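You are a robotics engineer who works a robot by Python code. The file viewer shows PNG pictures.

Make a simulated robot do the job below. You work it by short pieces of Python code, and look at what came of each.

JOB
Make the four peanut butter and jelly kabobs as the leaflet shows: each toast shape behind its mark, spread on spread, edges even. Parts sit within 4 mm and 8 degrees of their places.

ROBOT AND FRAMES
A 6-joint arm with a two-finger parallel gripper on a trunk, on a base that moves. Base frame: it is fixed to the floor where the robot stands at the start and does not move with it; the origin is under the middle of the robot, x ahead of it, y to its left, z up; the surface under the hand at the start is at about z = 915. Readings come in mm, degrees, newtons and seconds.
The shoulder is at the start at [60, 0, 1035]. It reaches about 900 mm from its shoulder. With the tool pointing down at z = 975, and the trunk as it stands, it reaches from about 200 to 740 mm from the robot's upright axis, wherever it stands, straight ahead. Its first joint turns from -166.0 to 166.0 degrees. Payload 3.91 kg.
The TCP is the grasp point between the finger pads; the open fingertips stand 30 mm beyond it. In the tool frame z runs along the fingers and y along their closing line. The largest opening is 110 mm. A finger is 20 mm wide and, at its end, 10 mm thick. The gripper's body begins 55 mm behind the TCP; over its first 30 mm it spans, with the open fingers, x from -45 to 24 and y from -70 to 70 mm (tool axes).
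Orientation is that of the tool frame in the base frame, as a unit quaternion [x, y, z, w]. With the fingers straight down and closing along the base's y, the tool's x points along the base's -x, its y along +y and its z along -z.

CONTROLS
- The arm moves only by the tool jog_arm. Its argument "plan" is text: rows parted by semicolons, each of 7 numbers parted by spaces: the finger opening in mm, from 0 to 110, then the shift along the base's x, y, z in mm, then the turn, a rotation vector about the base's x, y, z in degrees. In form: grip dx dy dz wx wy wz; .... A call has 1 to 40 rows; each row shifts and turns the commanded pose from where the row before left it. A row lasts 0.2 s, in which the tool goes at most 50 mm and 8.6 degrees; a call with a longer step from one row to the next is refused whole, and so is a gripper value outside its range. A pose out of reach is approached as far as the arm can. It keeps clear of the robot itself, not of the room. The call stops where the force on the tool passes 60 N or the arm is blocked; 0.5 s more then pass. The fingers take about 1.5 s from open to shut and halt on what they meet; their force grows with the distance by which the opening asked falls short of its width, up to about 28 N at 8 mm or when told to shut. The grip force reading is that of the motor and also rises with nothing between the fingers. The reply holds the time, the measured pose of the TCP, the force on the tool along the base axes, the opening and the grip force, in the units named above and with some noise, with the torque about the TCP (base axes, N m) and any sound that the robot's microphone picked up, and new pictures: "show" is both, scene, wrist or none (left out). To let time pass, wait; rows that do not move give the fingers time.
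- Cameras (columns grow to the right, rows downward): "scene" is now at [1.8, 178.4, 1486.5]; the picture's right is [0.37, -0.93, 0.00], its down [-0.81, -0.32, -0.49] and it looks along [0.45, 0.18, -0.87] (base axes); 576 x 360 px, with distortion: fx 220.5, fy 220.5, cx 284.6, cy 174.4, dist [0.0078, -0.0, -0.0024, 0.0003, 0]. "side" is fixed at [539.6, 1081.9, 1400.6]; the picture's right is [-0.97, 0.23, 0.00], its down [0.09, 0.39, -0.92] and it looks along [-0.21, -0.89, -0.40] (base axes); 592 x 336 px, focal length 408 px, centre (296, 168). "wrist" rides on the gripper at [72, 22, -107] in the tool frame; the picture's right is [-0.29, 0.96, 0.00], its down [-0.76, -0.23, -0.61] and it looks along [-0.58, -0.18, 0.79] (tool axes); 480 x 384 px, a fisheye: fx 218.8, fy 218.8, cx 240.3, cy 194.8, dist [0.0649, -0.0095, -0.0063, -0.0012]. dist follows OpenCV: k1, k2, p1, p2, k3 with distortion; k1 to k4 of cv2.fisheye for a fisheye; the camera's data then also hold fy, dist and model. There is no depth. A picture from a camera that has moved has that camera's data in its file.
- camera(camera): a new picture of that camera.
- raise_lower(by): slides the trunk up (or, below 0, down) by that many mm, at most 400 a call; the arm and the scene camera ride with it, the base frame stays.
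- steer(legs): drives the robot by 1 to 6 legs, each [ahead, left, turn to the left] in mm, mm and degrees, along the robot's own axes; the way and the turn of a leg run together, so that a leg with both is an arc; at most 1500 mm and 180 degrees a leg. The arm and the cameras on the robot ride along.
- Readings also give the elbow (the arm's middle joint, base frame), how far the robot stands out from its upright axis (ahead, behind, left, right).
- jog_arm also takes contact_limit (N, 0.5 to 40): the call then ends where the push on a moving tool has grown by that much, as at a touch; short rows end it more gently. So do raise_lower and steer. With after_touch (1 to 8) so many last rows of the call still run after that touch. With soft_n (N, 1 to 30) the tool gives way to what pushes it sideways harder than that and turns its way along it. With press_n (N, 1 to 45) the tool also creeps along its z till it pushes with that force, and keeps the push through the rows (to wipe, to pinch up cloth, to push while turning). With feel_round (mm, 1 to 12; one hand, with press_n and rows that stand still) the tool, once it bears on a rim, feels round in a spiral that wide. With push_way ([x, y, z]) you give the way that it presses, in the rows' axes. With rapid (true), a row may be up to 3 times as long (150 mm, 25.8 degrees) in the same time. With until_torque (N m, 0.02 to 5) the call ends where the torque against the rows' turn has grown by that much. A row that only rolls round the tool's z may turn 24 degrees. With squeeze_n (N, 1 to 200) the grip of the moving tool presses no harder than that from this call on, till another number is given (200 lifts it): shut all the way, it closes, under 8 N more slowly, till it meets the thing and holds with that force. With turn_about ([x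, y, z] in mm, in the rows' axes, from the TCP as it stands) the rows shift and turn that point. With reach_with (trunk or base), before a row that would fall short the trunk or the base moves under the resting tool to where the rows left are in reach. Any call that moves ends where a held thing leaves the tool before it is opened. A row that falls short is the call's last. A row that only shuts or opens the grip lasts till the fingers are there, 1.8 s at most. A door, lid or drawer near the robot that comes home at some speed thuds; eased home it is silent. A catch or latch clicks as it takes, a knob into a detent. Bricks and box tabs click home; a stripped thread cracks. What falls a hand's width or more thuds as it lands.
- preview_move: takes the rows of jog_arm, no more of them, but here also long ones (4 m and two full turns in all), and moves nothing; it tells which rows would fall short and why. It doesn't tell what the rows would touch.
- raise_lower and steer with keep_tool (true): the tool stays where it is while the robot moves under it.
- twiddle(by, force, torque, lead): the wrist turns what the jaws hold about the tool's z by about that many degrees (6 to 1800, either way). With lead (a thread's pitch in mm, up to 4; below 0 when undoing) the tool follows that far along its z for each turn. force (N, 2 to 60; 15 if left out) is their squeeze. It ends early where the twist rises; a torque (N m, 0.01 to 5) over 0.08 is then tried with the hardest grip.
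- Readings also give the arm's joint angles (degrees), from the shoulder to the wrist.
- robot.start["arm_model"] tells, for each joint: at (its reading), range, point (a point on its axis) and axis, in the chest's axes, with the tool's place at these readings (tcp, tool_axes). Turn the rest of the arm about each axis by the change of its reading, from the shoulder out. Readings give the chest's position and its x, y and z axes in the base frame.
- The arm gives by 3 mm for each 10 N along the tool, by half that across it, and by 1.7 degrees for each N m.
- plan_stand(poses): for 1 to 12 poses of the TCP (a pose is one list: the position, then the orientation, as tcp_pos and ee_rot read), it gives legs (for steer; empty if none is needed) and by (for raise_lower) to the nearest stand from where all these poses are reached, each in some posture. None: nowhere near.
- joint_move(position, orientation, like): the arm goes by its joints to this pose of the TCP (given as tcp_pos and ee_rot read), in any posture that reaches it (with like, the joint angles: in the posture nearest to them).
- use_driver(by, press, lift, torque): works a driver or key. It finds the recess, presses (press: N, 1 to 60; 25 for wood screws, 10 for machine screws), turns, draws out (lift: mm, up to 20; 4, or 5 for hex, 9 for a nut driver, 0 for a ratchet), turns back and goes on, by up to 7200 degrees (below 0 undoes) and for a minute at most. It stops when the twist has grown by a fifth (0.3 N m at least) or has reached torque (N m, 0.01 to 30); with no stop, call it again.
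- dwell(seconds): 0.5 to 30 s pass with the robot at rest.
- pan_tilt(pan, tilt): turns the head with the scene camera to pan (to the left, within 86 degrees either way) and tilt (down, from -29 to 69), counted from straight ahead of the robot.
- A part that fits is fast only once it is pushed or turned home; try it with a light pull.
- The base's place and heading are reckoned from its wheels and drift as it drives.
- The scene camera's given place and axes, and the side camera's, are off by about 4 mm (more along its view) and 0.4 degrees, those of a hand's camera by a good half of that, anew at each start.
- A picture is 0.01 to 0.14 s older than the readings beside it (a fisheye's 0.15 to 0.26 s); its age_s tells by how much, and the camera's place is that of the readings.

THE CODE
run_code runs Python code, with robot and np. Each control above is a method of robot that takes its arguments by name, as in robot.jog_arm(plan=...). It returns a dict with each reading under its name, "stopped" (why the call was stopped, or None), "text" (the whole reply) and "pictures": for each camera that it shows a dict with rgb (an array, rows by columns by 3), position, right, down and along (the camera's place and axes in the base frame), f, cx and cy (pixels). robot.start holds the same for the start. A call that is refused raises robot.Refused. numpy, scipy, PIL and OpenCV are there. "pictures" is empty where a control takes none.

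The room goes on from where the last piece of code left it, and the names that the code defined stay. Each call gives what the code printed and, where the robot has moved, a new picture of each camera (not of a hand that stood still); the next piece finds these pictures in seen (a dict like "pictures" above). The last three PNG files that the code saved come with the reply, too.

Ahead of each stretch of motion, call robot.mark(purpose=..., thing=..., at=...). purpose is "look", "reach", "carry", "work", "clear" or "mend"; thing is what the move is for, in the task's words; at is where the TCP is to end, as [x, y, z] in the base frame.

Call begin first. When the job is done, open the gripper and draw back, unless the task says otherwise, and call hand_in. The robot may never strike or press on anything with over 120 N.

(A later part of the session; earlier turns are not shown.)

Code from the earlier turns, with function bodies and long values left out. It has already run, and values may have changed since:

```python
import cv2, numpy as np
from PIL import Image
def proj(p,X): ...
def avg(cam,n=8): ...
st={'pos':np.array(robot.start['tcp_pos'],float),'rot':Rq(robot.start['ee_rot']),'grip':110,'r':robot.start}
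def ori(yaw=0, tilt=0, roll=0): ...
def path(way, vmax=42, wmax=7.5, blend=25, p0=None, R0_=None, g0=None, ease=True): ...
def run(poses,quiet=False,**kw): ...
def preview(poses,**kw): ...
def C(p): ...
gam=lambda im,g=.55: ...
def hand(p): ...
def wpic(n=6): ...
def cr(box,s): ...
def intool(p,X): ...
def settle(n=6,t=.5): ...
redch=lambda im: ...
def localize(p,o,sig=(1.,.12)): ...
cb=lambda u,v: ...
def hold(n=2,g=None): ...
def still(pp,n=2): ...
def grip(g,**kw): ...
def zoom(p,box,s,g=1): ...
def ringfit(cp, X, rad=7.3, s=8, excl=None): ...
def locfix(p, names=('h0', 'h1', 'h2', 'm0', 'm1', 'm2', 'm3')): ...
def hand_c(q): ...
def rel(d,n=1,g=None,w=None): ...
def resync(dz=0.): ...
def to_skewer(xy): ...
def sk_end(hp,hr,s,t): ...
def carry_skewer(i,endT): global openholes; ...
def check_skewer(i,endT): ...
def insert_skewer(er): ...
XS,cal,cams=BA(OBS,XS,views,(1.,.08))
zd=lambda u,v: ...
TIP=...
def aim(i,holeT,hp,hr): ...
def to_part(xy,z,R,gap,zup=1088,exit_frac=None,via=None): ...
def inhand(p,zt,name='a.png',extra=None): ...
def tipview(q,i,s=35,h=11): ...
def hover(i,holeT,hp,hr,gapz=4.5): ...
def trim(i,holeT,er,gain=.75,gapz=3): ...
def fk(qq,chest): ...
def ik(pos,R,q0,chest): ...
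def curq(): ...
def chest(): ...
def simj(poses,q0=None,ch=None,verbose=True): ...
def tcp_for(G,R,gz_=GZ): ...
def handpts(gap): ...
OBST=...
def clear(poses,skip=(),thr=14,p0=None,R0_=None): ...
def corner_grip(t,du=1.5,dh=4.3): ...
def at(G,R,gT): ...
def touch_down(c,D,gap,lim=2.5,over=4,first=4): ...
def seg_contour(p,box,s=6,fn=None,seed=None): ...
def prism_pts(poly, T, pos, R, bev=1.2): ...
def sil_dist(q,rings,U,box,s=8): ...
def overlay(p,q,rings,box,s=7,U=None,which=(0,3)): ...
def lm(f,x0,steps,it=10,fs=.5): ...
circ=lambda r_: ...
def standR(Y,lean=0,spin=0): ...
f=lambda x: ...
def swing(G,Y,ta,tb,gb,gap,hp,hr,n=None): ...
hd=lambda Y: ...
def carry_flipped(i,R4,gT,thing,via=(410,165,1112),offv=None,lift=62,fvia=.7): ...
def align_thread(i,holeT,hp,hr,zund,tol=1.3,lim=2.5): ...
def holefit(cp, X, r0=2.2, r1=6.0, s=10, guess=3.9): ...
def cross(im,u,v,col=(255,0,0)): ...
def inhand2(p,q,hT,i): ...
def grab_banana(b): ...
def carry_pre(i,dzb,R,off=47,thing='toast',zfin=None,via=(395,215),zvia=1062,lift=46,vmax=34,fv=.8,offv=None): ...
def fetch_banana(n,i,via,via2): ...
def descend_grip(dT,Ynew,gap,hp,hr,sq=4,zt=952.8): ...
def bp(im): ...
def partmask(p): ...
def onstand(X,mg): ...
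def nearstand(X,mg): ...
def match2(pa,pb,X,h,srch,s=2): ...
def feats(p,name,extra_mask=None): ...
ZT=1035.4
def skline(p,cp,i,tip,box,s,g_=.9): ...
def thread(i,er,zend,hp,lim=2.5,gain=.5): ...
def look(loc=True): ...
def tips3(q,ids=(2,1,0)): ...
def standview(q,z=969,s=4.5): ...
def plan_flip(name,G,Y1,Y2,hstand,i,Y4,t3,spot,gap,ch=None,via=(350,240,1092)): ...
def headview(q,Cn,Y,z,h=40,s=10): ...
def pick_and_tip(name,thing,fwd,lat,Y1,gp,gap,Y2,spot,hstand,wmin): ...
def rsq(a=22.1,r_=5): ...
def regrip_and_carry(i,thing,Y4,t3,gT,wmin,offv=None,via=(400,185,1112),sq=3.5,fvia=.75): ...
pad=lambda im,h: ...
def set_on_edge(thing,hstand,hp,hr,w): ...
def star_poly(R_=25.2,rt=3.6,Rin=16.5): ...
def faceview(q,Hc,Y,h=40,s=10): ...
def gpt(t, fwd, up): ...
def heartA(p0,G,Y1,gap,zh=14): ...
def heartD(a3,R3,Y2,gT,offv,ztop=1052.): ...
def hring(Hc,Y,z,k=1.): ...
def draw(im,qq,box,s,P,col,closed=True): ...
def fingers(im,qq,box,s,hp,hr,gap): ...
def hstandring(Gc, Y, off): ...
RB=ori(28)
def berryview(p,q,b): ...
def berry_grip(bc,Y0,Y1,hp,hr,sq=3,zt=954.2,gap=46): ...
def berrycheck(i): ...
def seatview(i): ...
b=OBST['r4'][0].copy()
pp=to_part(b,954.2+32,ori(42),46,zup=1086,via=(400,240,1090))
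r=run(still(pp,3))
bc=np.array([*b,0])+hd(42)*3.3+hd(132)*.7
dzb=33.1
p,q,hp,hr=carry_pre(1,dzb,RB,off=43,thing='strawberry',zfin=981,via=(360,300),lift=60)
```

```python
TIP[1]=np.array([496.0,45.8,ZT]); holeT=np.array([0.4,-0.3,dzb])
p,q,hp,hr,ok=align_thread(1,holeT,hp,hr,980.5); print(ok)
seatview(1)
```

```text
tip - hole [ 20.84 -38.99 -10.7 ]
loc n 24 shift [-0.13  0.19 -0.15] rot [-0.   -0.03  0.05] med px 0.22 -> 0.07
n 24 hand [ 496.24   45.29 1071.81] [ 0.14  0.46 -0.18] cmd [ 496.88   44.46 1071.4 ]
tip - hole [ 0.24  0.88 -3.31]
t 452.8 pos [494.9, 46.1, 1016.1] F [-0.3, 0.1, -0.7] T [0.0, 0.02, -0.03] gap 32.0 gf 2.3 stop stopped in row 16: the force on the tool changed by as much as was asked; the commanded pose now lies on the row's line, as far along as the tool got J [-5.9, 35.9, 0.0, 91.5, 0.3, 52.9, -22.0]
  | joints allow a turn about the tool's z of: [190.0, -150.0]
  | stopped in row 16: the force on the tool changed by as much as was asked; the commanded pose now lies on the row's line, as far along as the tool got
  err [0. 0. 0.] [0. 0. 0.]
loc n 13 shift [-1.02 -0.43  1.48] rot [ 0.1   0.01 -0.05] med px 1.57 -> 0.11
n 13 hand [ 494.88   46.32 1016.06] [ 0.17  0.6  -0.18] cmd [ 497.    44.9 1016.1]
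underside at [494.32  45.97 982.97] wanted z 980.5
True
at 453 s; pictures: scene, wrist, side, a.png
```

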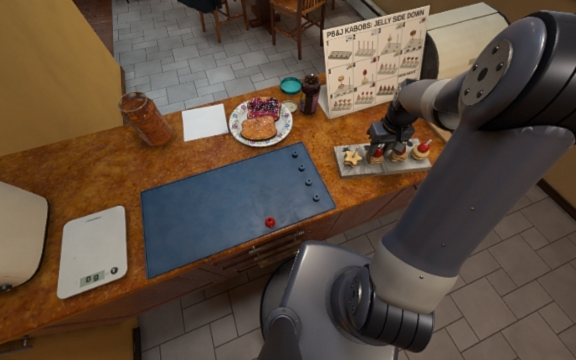

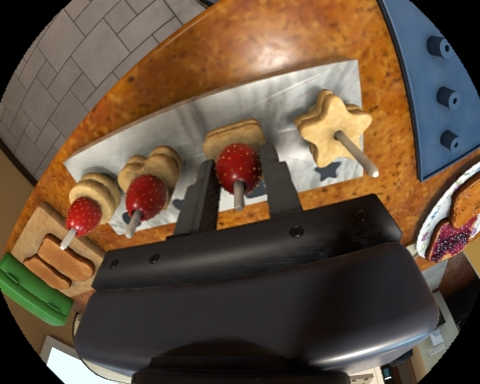

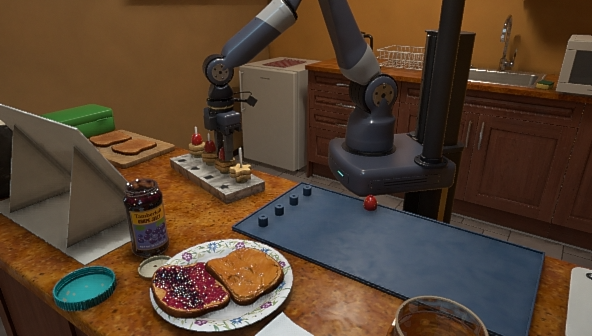

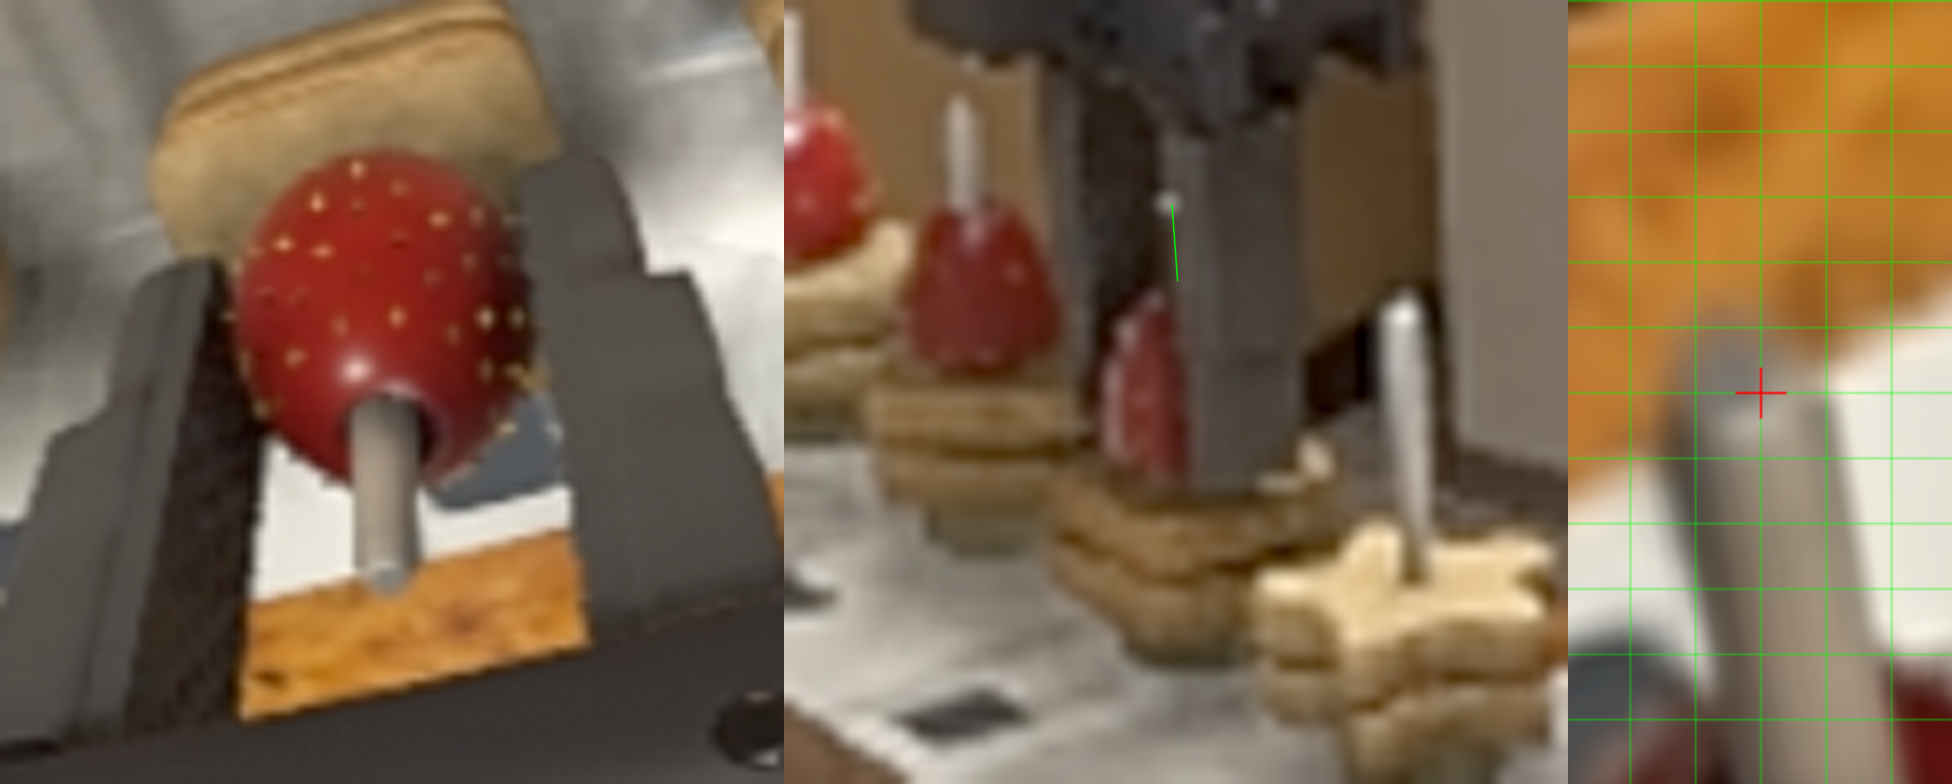

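```python
robot.mark(purpose='clear',thing='strawberry',at=(st['pos']+[0,0,70]).tolist())
run(hold(1,36)+hold(3,48))
p,q,hp,hr=look(); seatview(1)
OBST['berry1']=(XS['h1'][:2].copy(),17,1015); OBST['st1']=(XS['h1'][:2].copy(),24,982)
b=OBST['r2'][0].copy()
pp=to_part(b,954.2+32,ori(42),46,zup=1086,via=(340,200,1088)); simj(pp); clear(pp,skip=('r2',),thr=20); r=preview(pp+[(pp[-1][0]-[0,0,32],pp[-1][1],46)])
sc=avg('scene',3); sp=avg('side',3)
H,nf=handpts(46); X=ori(42).apply(H)+[*b,954.2]
out=[]
for pic_,box in((sc,(200,150,440,360)),(sp,(290,90,470,248))):
    s=4 if box[0]==200 else 5.32; im=cv2.resize(gam(pic_['rgb'],.7)[box[1]:box[3],box[0]:box[2]],None,fx=s,fy=s,interpolation=cv2.INTER_CUBIC)
    for u in proj(C(pic_),X): cv2.circle(im,tuple(((u-box[:2]+.5)*s).round().astype(int)),2,(0,255,0),-1)
    out.append(im[:840])
Image.fromarray(np.hstack(out)).save('b.png')
```

```text
t 453.9 pos [495.3, 45.2, 1016.1] F [-0.2, 0.2, 0.1] T [0.0, -0.05, 0.0] gap 47.8 gf 0.0 stop None J [-5.9, 36.0, 0.0, 91.3, 0.2, 53.1, -22.0]
  | mean force: [0.18, 0.0, -0.03]
  | joints allow a turn about the tool's z of: [190.0, -150.0]
  err [-1.7  0.3  0. ] [ 0.14  0.39 -0.23]
loc n 13 shift [ 0.46 -0.18  0.48] rot [ 0.04  0.01 -0.06] med px 0.28 -> 0.11
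n 13 hand [ 495.79   46.22 1016.06] [ 0.08  0.58 -0.18] cmd [ 497.    44.9 1016.1]
 end [-69.  26. 118.  -0.  37.  27.] min [-69.  15.  88.  -0.  37. -22.] max [ -6.  36. 118.   0.  62.  27.] maxstep [7. 4. 4. 0. 6. 6.] 
 clear {'sk1': (17.0, 'finger'), 'st0': (19.2, 'finger'), 'st1': (9.1, 'finger'), 'st2': (17.6, 'finger'), 'berry1': (8.0, 'finger'), 'tray_body': (120.5,)}
every row is in reach
at 454 s; pictures: scene, wrist, side, a.png, b.png
```

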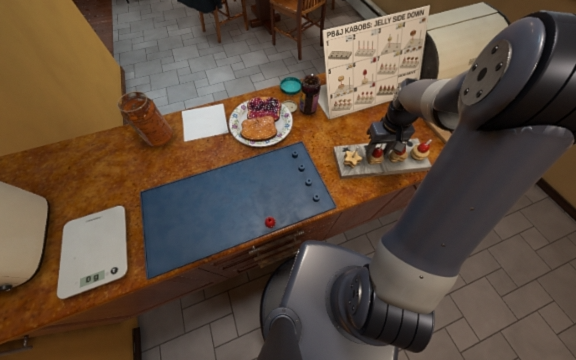

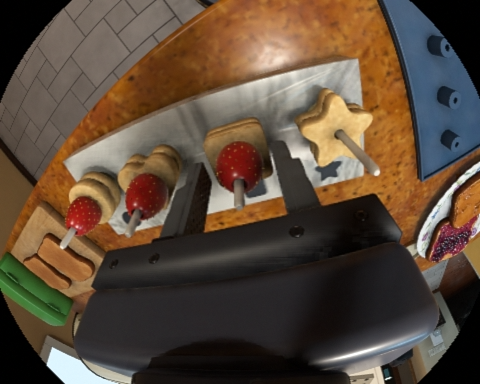

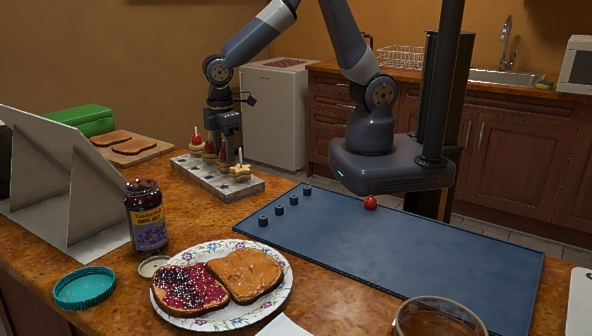

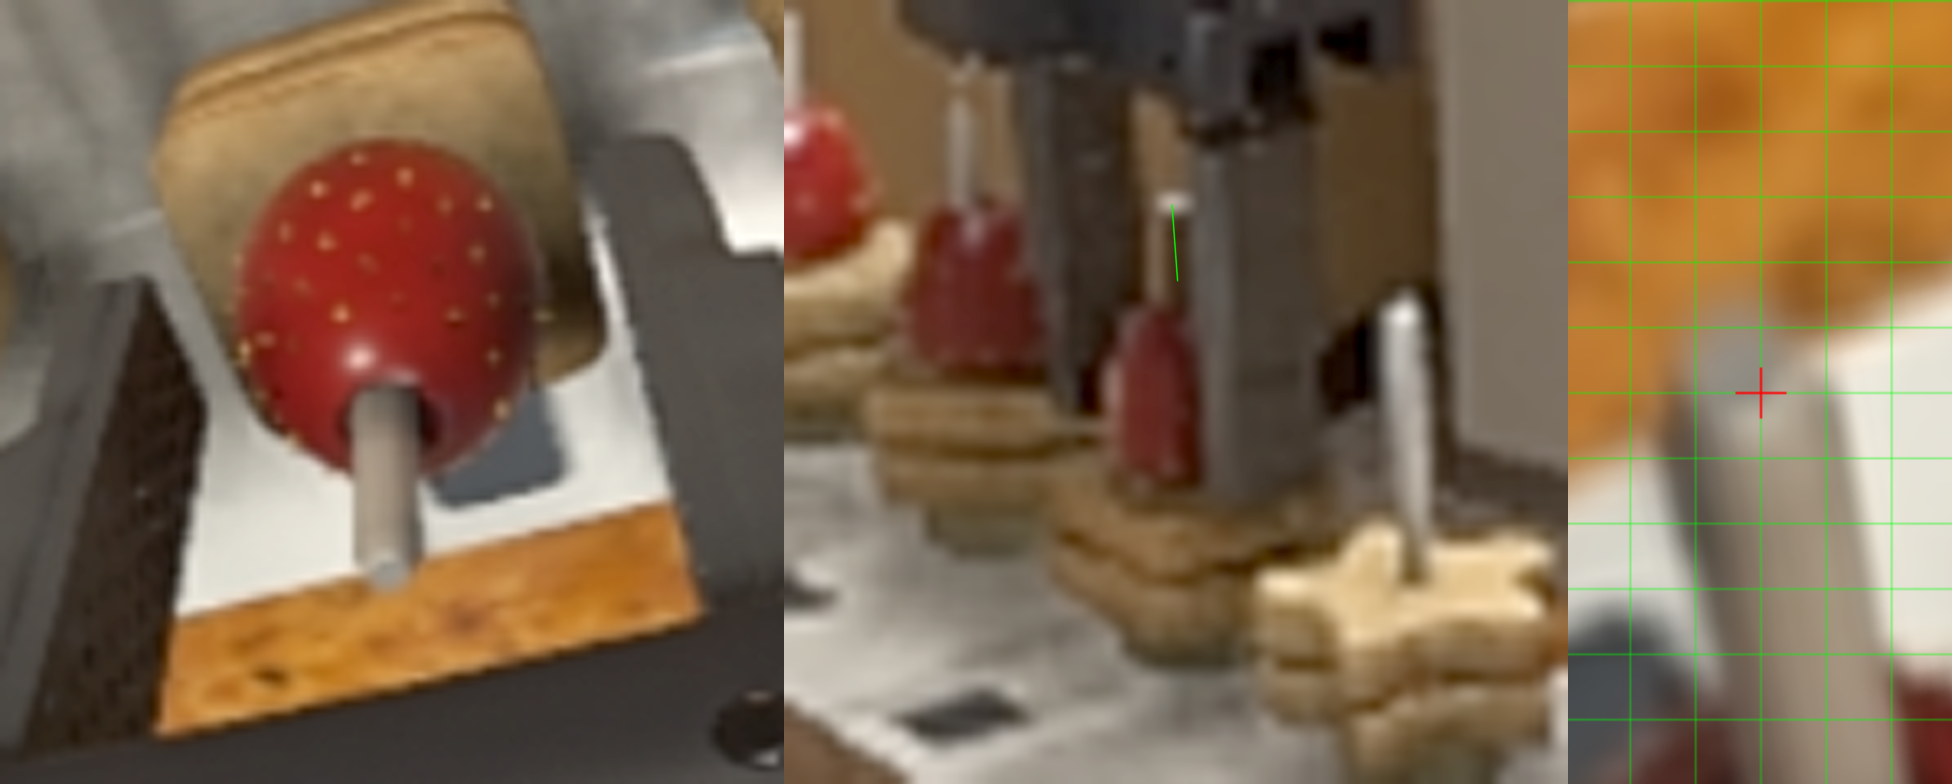

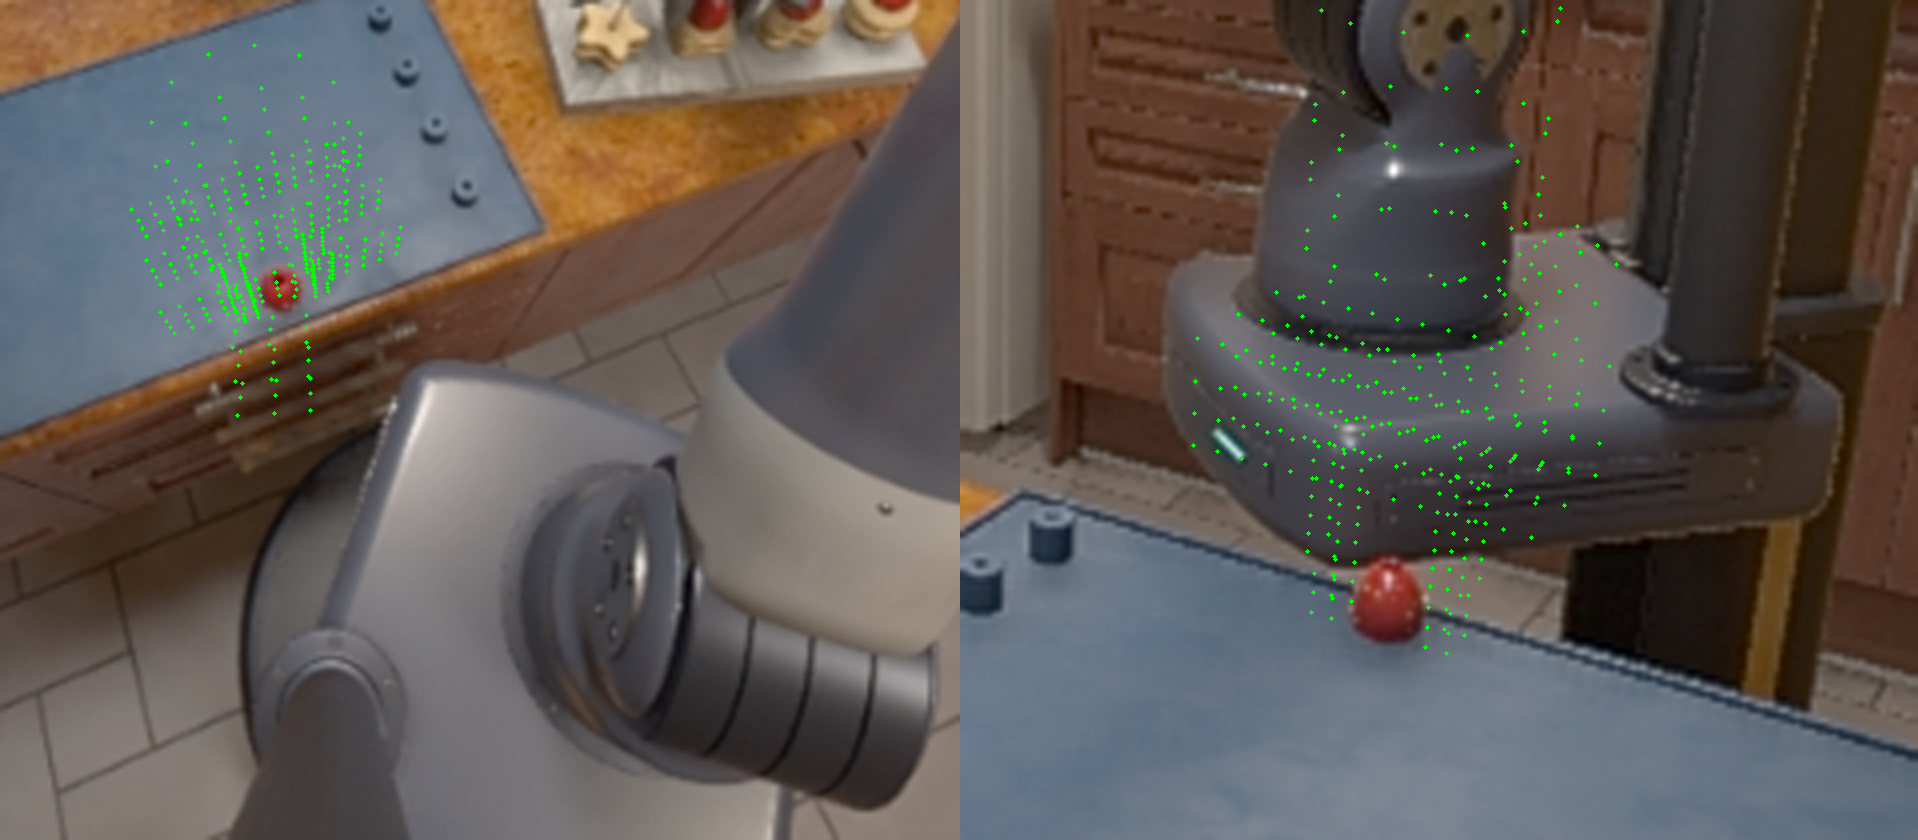

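```python
robot.mark(purpose='reach',thing='strawberry',at=[b[0],b[1],954.2])
r=run(still(pp,3))
p,q,hp,hr=look()
Image.fromarray(np.hstack([cross(headview(q,b,42,953.6,h=30,s=14),420,420),cross(headview(q,b,42,921,h=60,s=7),420,420)])).save('a.png'); print(hp[:2]-b)
```

```text
t 458.3 pos [170.4, 287.7, 984.7] F [0.4, 0.1, 0.6] T [0.02, 0.02, 0.01] gap 45.8 gf 0.1 stop None J [-68.5, 25.7, 0.0, 117.6, 0.8, 36.9, 26.0]
  | mean force: [0.23, -0.09, -0.21]
  | joints allow a turn about the tool's z of: [140.0, -200.0]
  err [-1.48  1.98 -1.5 ] [-0.1   0.58 -0.06]
loc n 8 shift [-0.44  0.48 -0.07] rot [ 0.02  0.   -0.02] med px 0.27 -> 0.08
n 8 hand [171.21 287.29 985.45] [-0.    0.59 -0.11] cmd [171.88 285.72 986.2 ]
[-0.67  1.57]
at 458 s; pictures: scene, wrist, side, a.png
```

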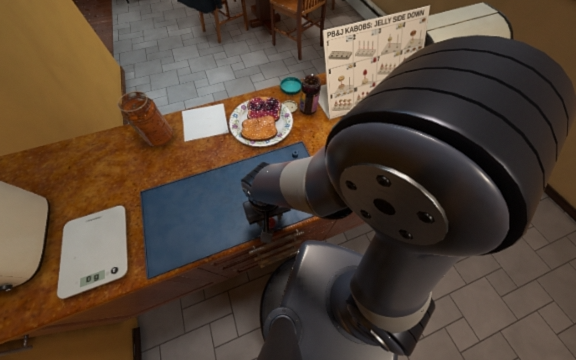

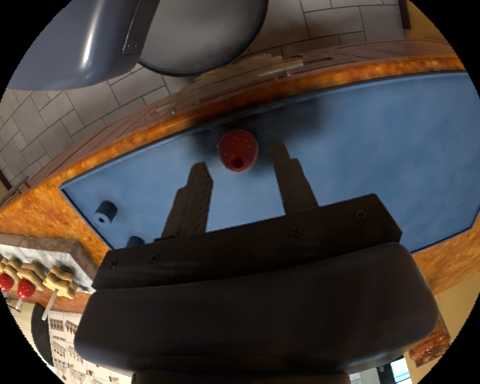

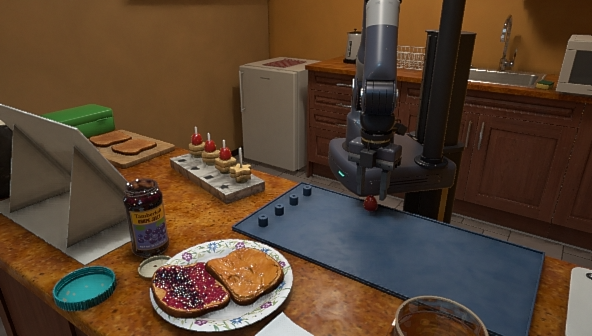

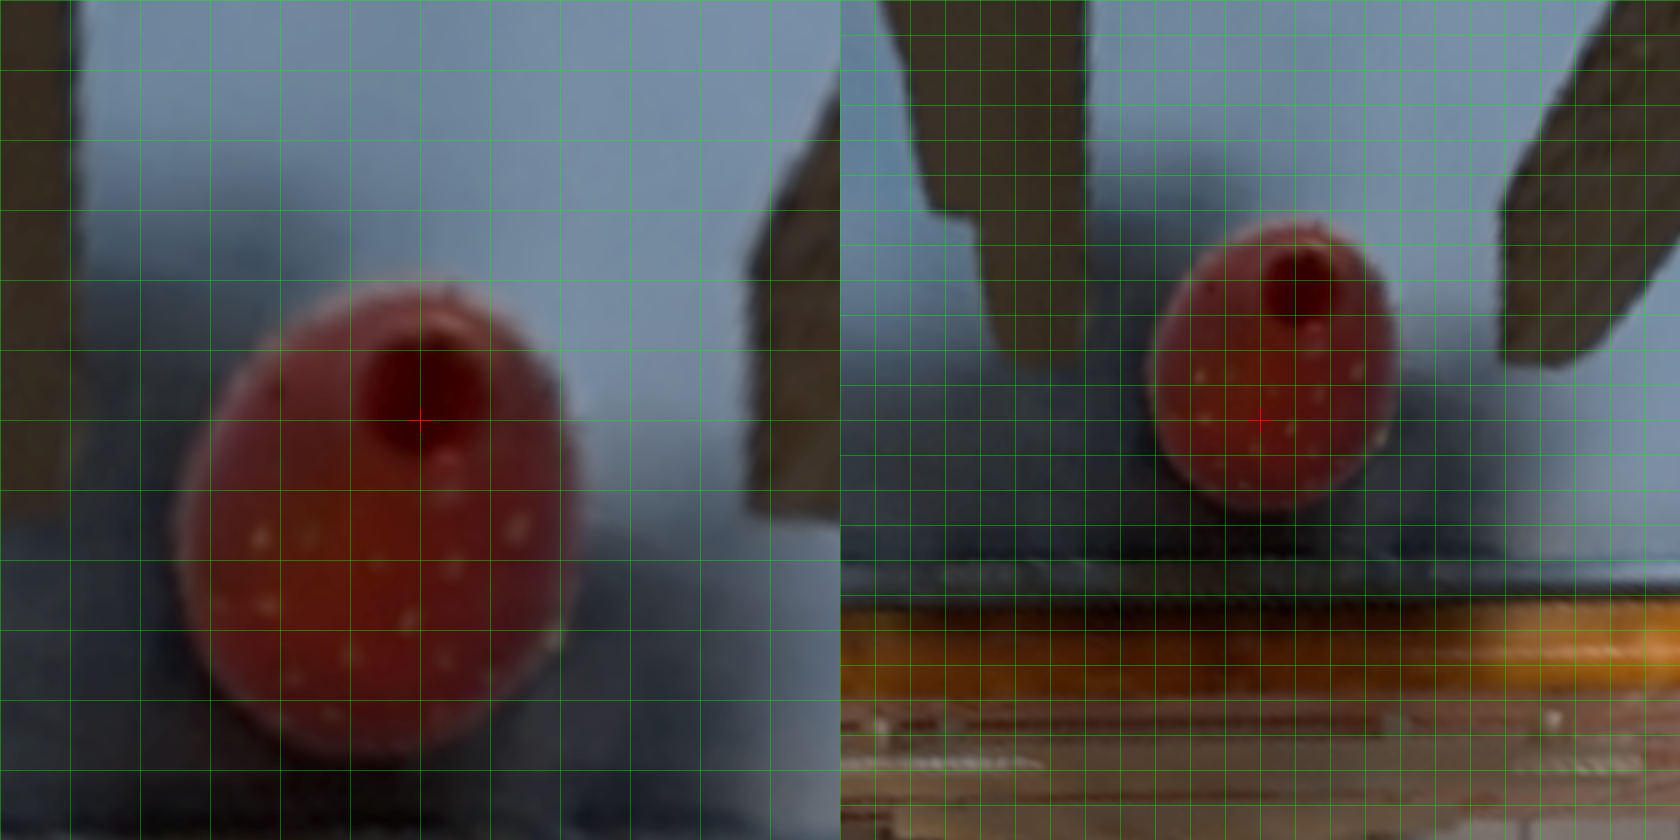

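```python
bc=np.array([*b,0])+hd(42)*1.5-hd(132)*.3
p,q,hp,hr=berry_grip(bc,42,42,hp,hr)
```

```text
shift [ 2.17 -0.79 -0.  ] down 31.245693717543986
t 461.4 pos [173.1, 286.9, 956.2] F [0.6, 0.8, 0.2] T [-0.02, -0.02, 0.01] gap 30.9 gf 3.1 stop None J [-68.3, 31.0, 0.0, 118.5, 0.2, 30.7, 26.2]
  | mean force: [-0.12, -0.12, -0.07]
  | joints allow a turn about the tool's z of: [140.0, -200.0]
  err [-0.96  1.97  1.25] [-0.19  0.17 -0.06]
loc n 6 shift [0.22 0.52 0.43] rot [-0.02  0.   -0.06] med px 0.75 -> 0.07
n 6 hand [172.83 285.17 954.55] [-0.17  0.25  0.03] cmd [174.06 284.93 954.95]
top in tool (model) [-1.16  0.74  0.95] bottom dz 33.851441400249314
at 461 s; pictures: scene, wrist, side, a.png
```

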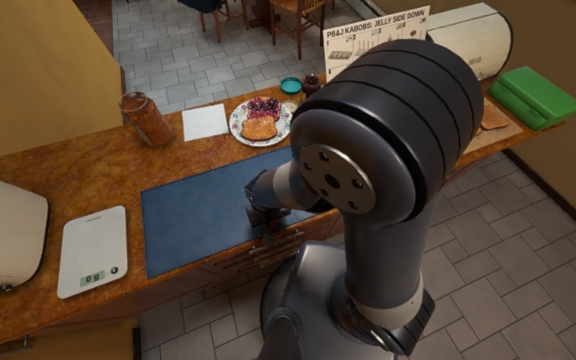

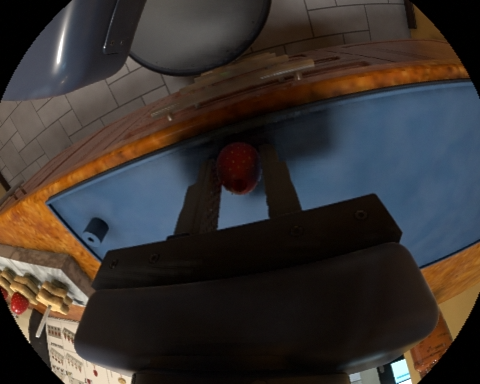

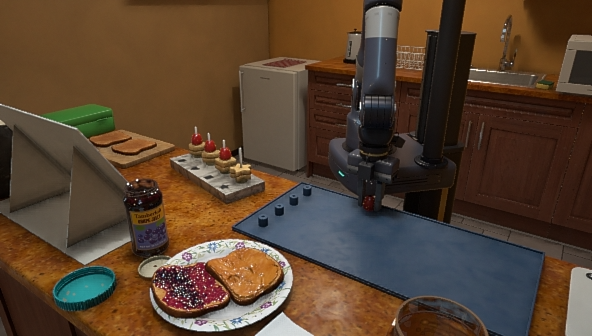

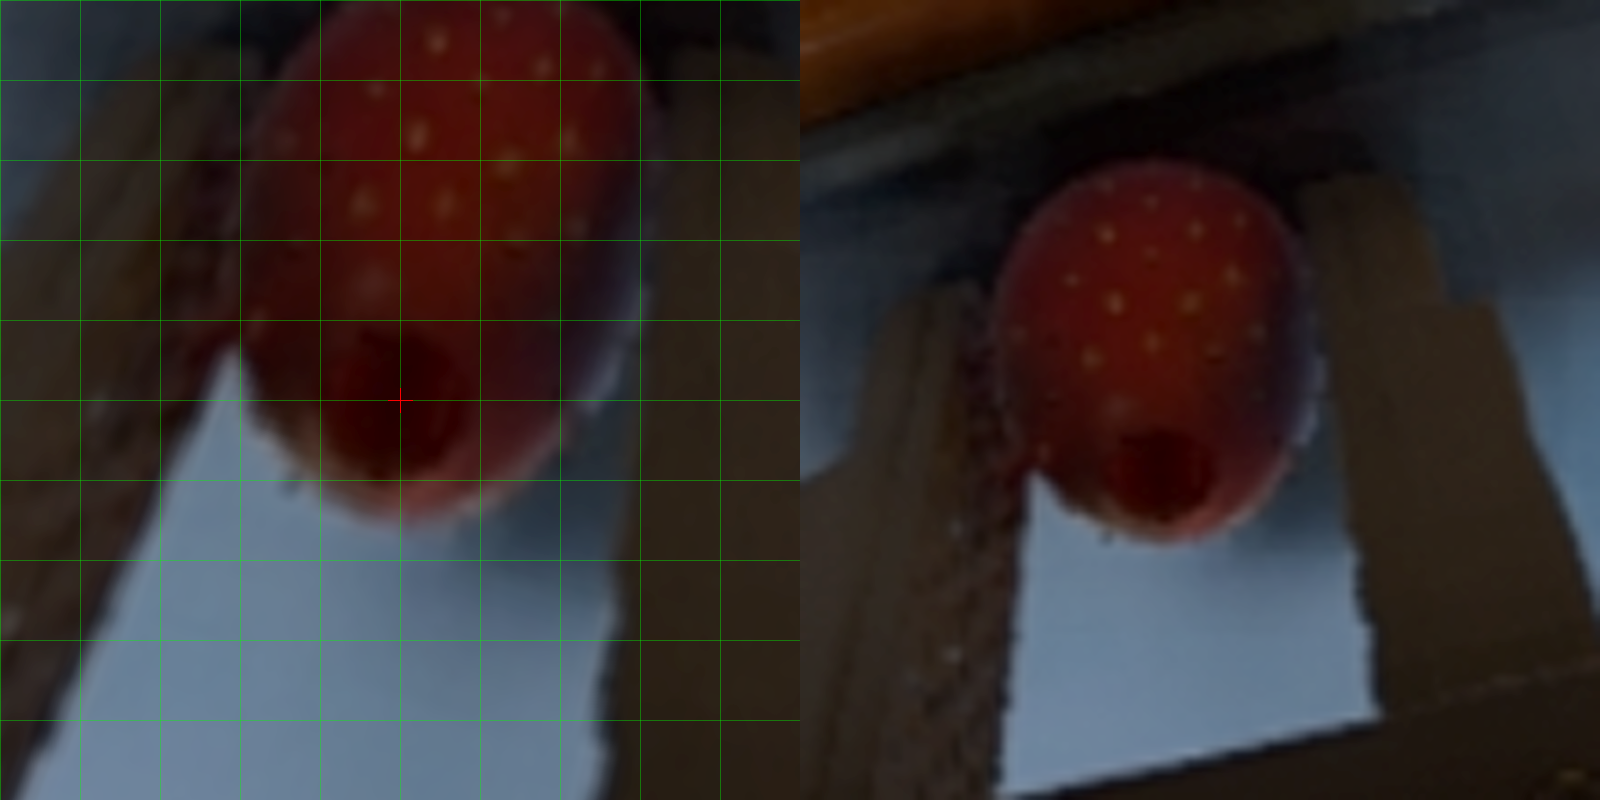

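```python
OBST.pop('r2',None); dzb=33.6; TIP[0]=np.array([459.9,113.5,ZT])
p,q,hp,hr=carry_pre(0,dzb,RB,off=43,thing='strawberry',zfin=981,via=(310,240),lift=60)
berrycheck(0)
```

```text
clear {'tray_body': (90.5,), 'tray_finger': (5.5,)}
t 464.9 pos [439.9, 153.2, 1079.3] F [-0.1, -0.5, 0.1] T [0.0, 0.01, 0.01] gap 30.9 gf 3.5 stop None J [-21.6, 25.9, 0.0, 94.0, 0.4, 60.4, -6.7]
  | mean force: [0.06, -0.4, -0.28]
  | joints allow a turn about the tool's z of: [170.0, -160.0]
  err [0.07 1.67 1.2 ] [0.11 0.5  0.13]
loc n 24 shift [-0.37 -0.68  0.65] rot [ 0.   -0.03  0.05] med px 0.6 -> 0.07
n 24 hand [ 438.35  152.26 1079.13] [0.27 0.55 0.13] cmd [ 439.83  151.53 1078.1 ]
at 465 s; pictures: scene, wrist, side, a.png
```

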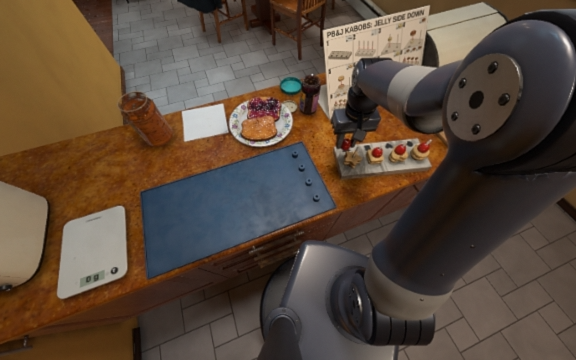

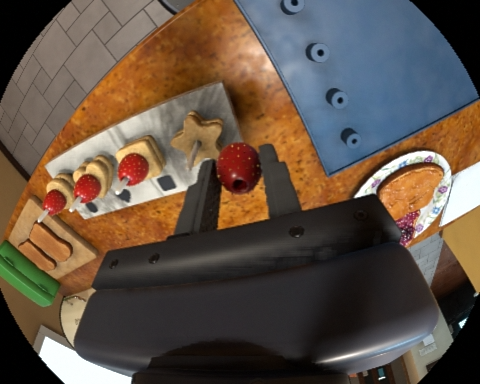

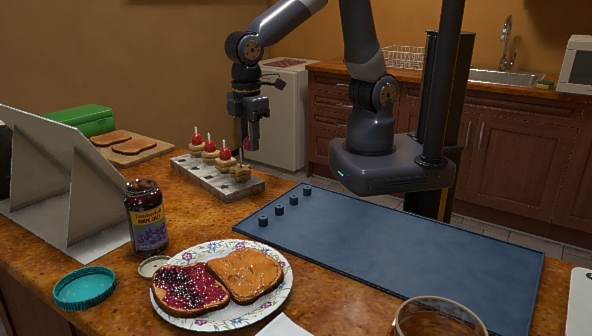

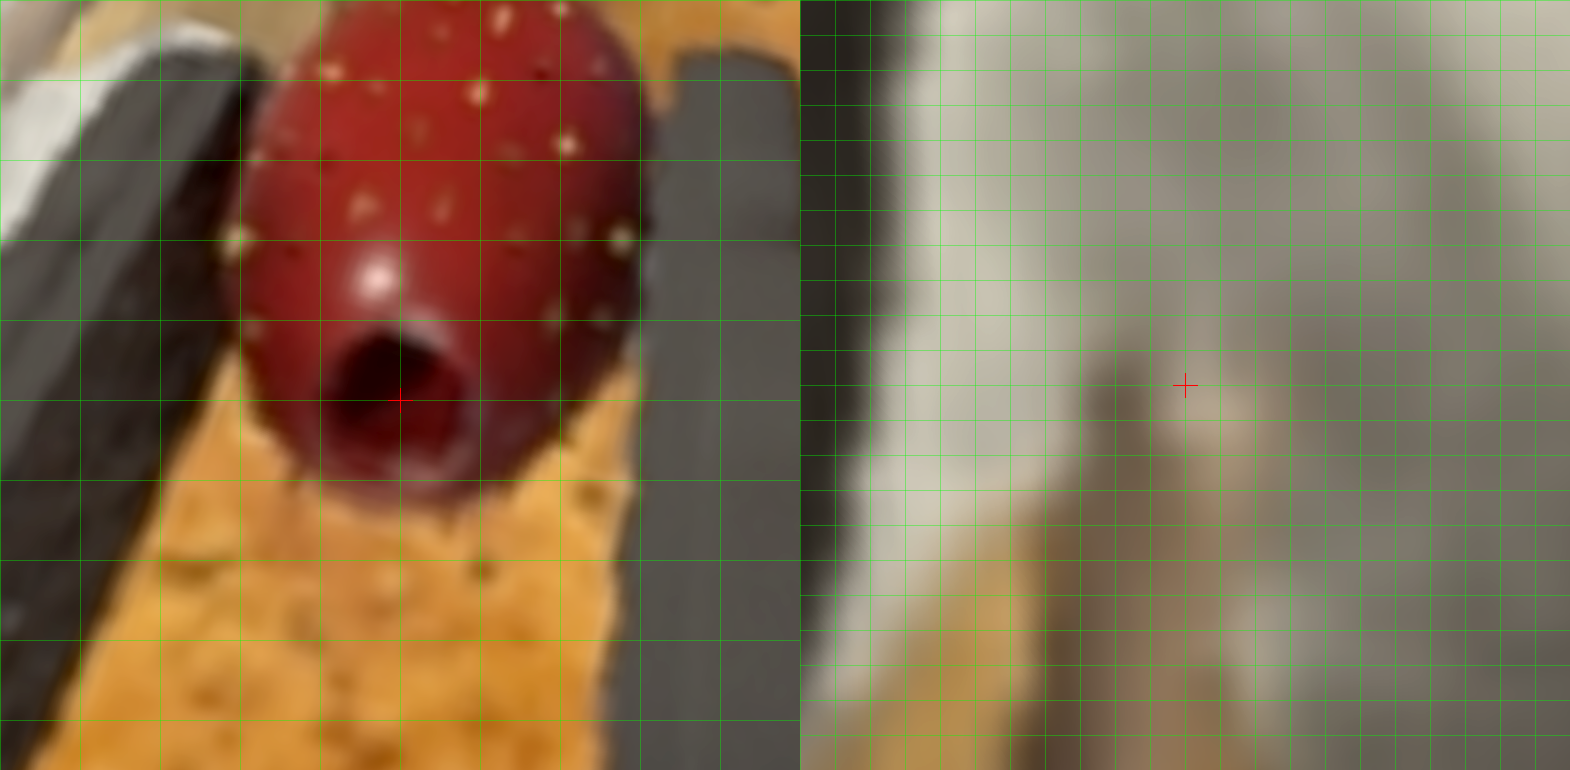

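```python
TIP[0]=np.array([459.6,113.6,ZT]); holeT=np.array([-0.2,-0.25,dzb])
p,q,hp,hr,ok=align_thread(0,holeT,hp,hr,980.5); print(ok)
seatview(0)
```

```text
tip - hole [ 21.28 -38.69 -10.13]
loc n 18 shift [-0.54  0.56  0.21] rot [ 0.04 -0.06 -0.04] med px 0.51 -> 0.1
n 18 hand [ 459.95  113.6  1073.36] [0.2  0.56 0.15] cmd [ 461.11  112.84 1072.47]
tip - hole [-0.32  0.   -4.36]
t 471.0 pos [460.8, 115.3, 1017.1] F [0.8, 0.7, -0.8] T [-0.02, 0.0, -0.02] gap 30.9 gf 2.8 stop stopped in row 16: the force on the tool changed by as much as was asked; the commanded pose now lies on the row's line, as far along as the tool got J [-15.8, 33.3, 0.0, 95.9, 0.5, 51.2, -12.6]
  | joints allow a turn about the tool's z of: [180.0, -160.0]
  | stopped in row 16: the force on the tool changed by as much as was asked; the commanded pose now lies on the row's line, as far along as the tool got
  err [0. 0. 0.] [0. 0. 0.]
loc n 15 shift [ 0.17  0.13 -0.72] rot [ 0.04  0.03 -0.1 ] med px 0.33 -> 0.08
n 15 hand [ 459.78  115.15 1017.07] [0.2  0.6  0.14] cmd [ 460.95  112.84 1017.1 ]
underside at [459.72 115.14 983.47] wanted z 980.5
True
at 471 s; pictures: scene, wrist, side, a.png
```

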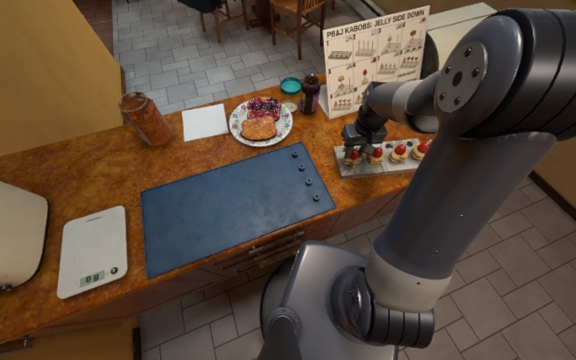

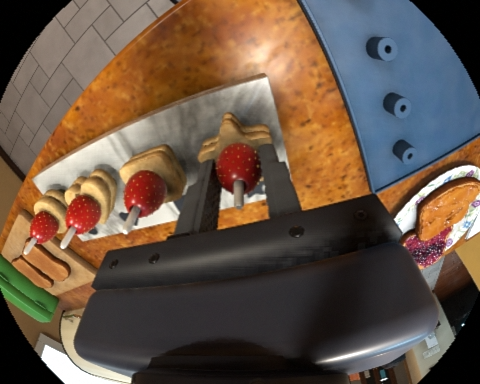

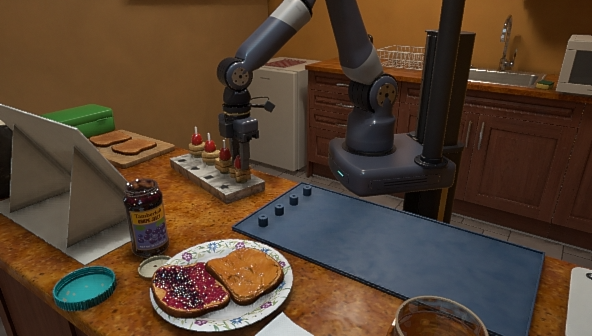

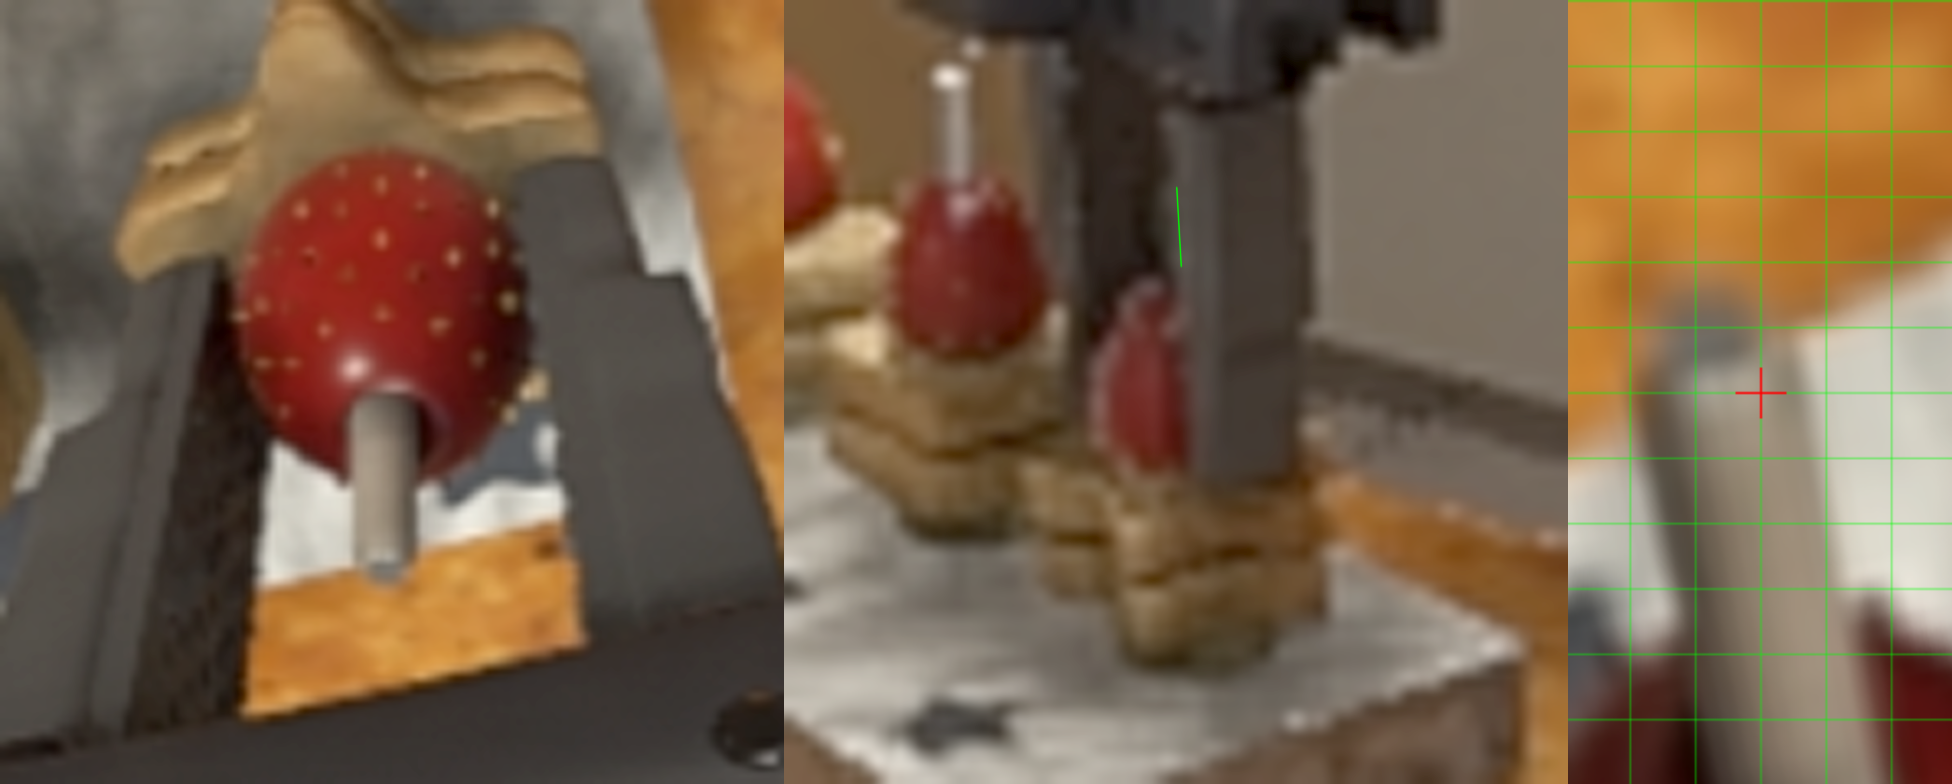

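```python
end=np.array([425.,95.,1150.])
robot.mark(purpose='clear',thing='strawberry',at=end.tolist())
run(hold(1,36)+hold(3,48),quiet=True)
p1,q1,hp1,hr1=look()
p0=st['pos'].copy()
pp=path([(np.array([p0[0],p0[1],1095]),RB,48),(end,RB,80)],blend=18); clear(pp,thr=20)
r=run(still(pp,3))
p,q,hp,hr=look()
sp=avg('side',10); qs=C(sp)
Image.fromarray(np.vstack([gam(standview(q,981.5,s=5),.8),gam(standview(q,969,s=5),.8)])).save('a.png')
box=(165,115,275,205); s=12; Image.fromarray(zoom(sp,box,s,.7)).save('b.png')
```

```text
loc n 13 shift [ 0.11  0.06 -0.69] rot [ 0.03  0.05 -0.11] med px 0.31 -> 0.07
n 13 hand [ 459.7   114.97 1017.01] [0.12 0.66 0.16] cmd [ 460.95  112.84 1017.1 ]
 clear {'st0': (10.2, 'finger'), 'tray_body': (156.5,)}
t 473.8 pos [423.2, 98.7, 1151.7] F [0.4, 0.8, 0.2] T [-0.02, -0.01, 0.01] gap 79.9 gf 0.0 stop None J [-14.8, 15.6, 0.0, 93.8, 0.2, 70.8, -13.4]
  | mean force: [0.11, -0.03, 0.49]
  | joints allow a turn about the tool's z of: [180.0, -160.0]
  err [-1.8  3.7  1.7] [0.06 0.25 0.13]
loc n 15 shift [-0.3   1.93  0.62] rot [-0.05  0.01  0.  ] med px 0.82 -> 0.05
n 15 hand [ 422.83   97.76 1150.97] [0.19 0.32 0.16] cmd [ 425.   95. 1150.]
at 474 s; pictures: scene, wrist, side, a.png, b.png
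```

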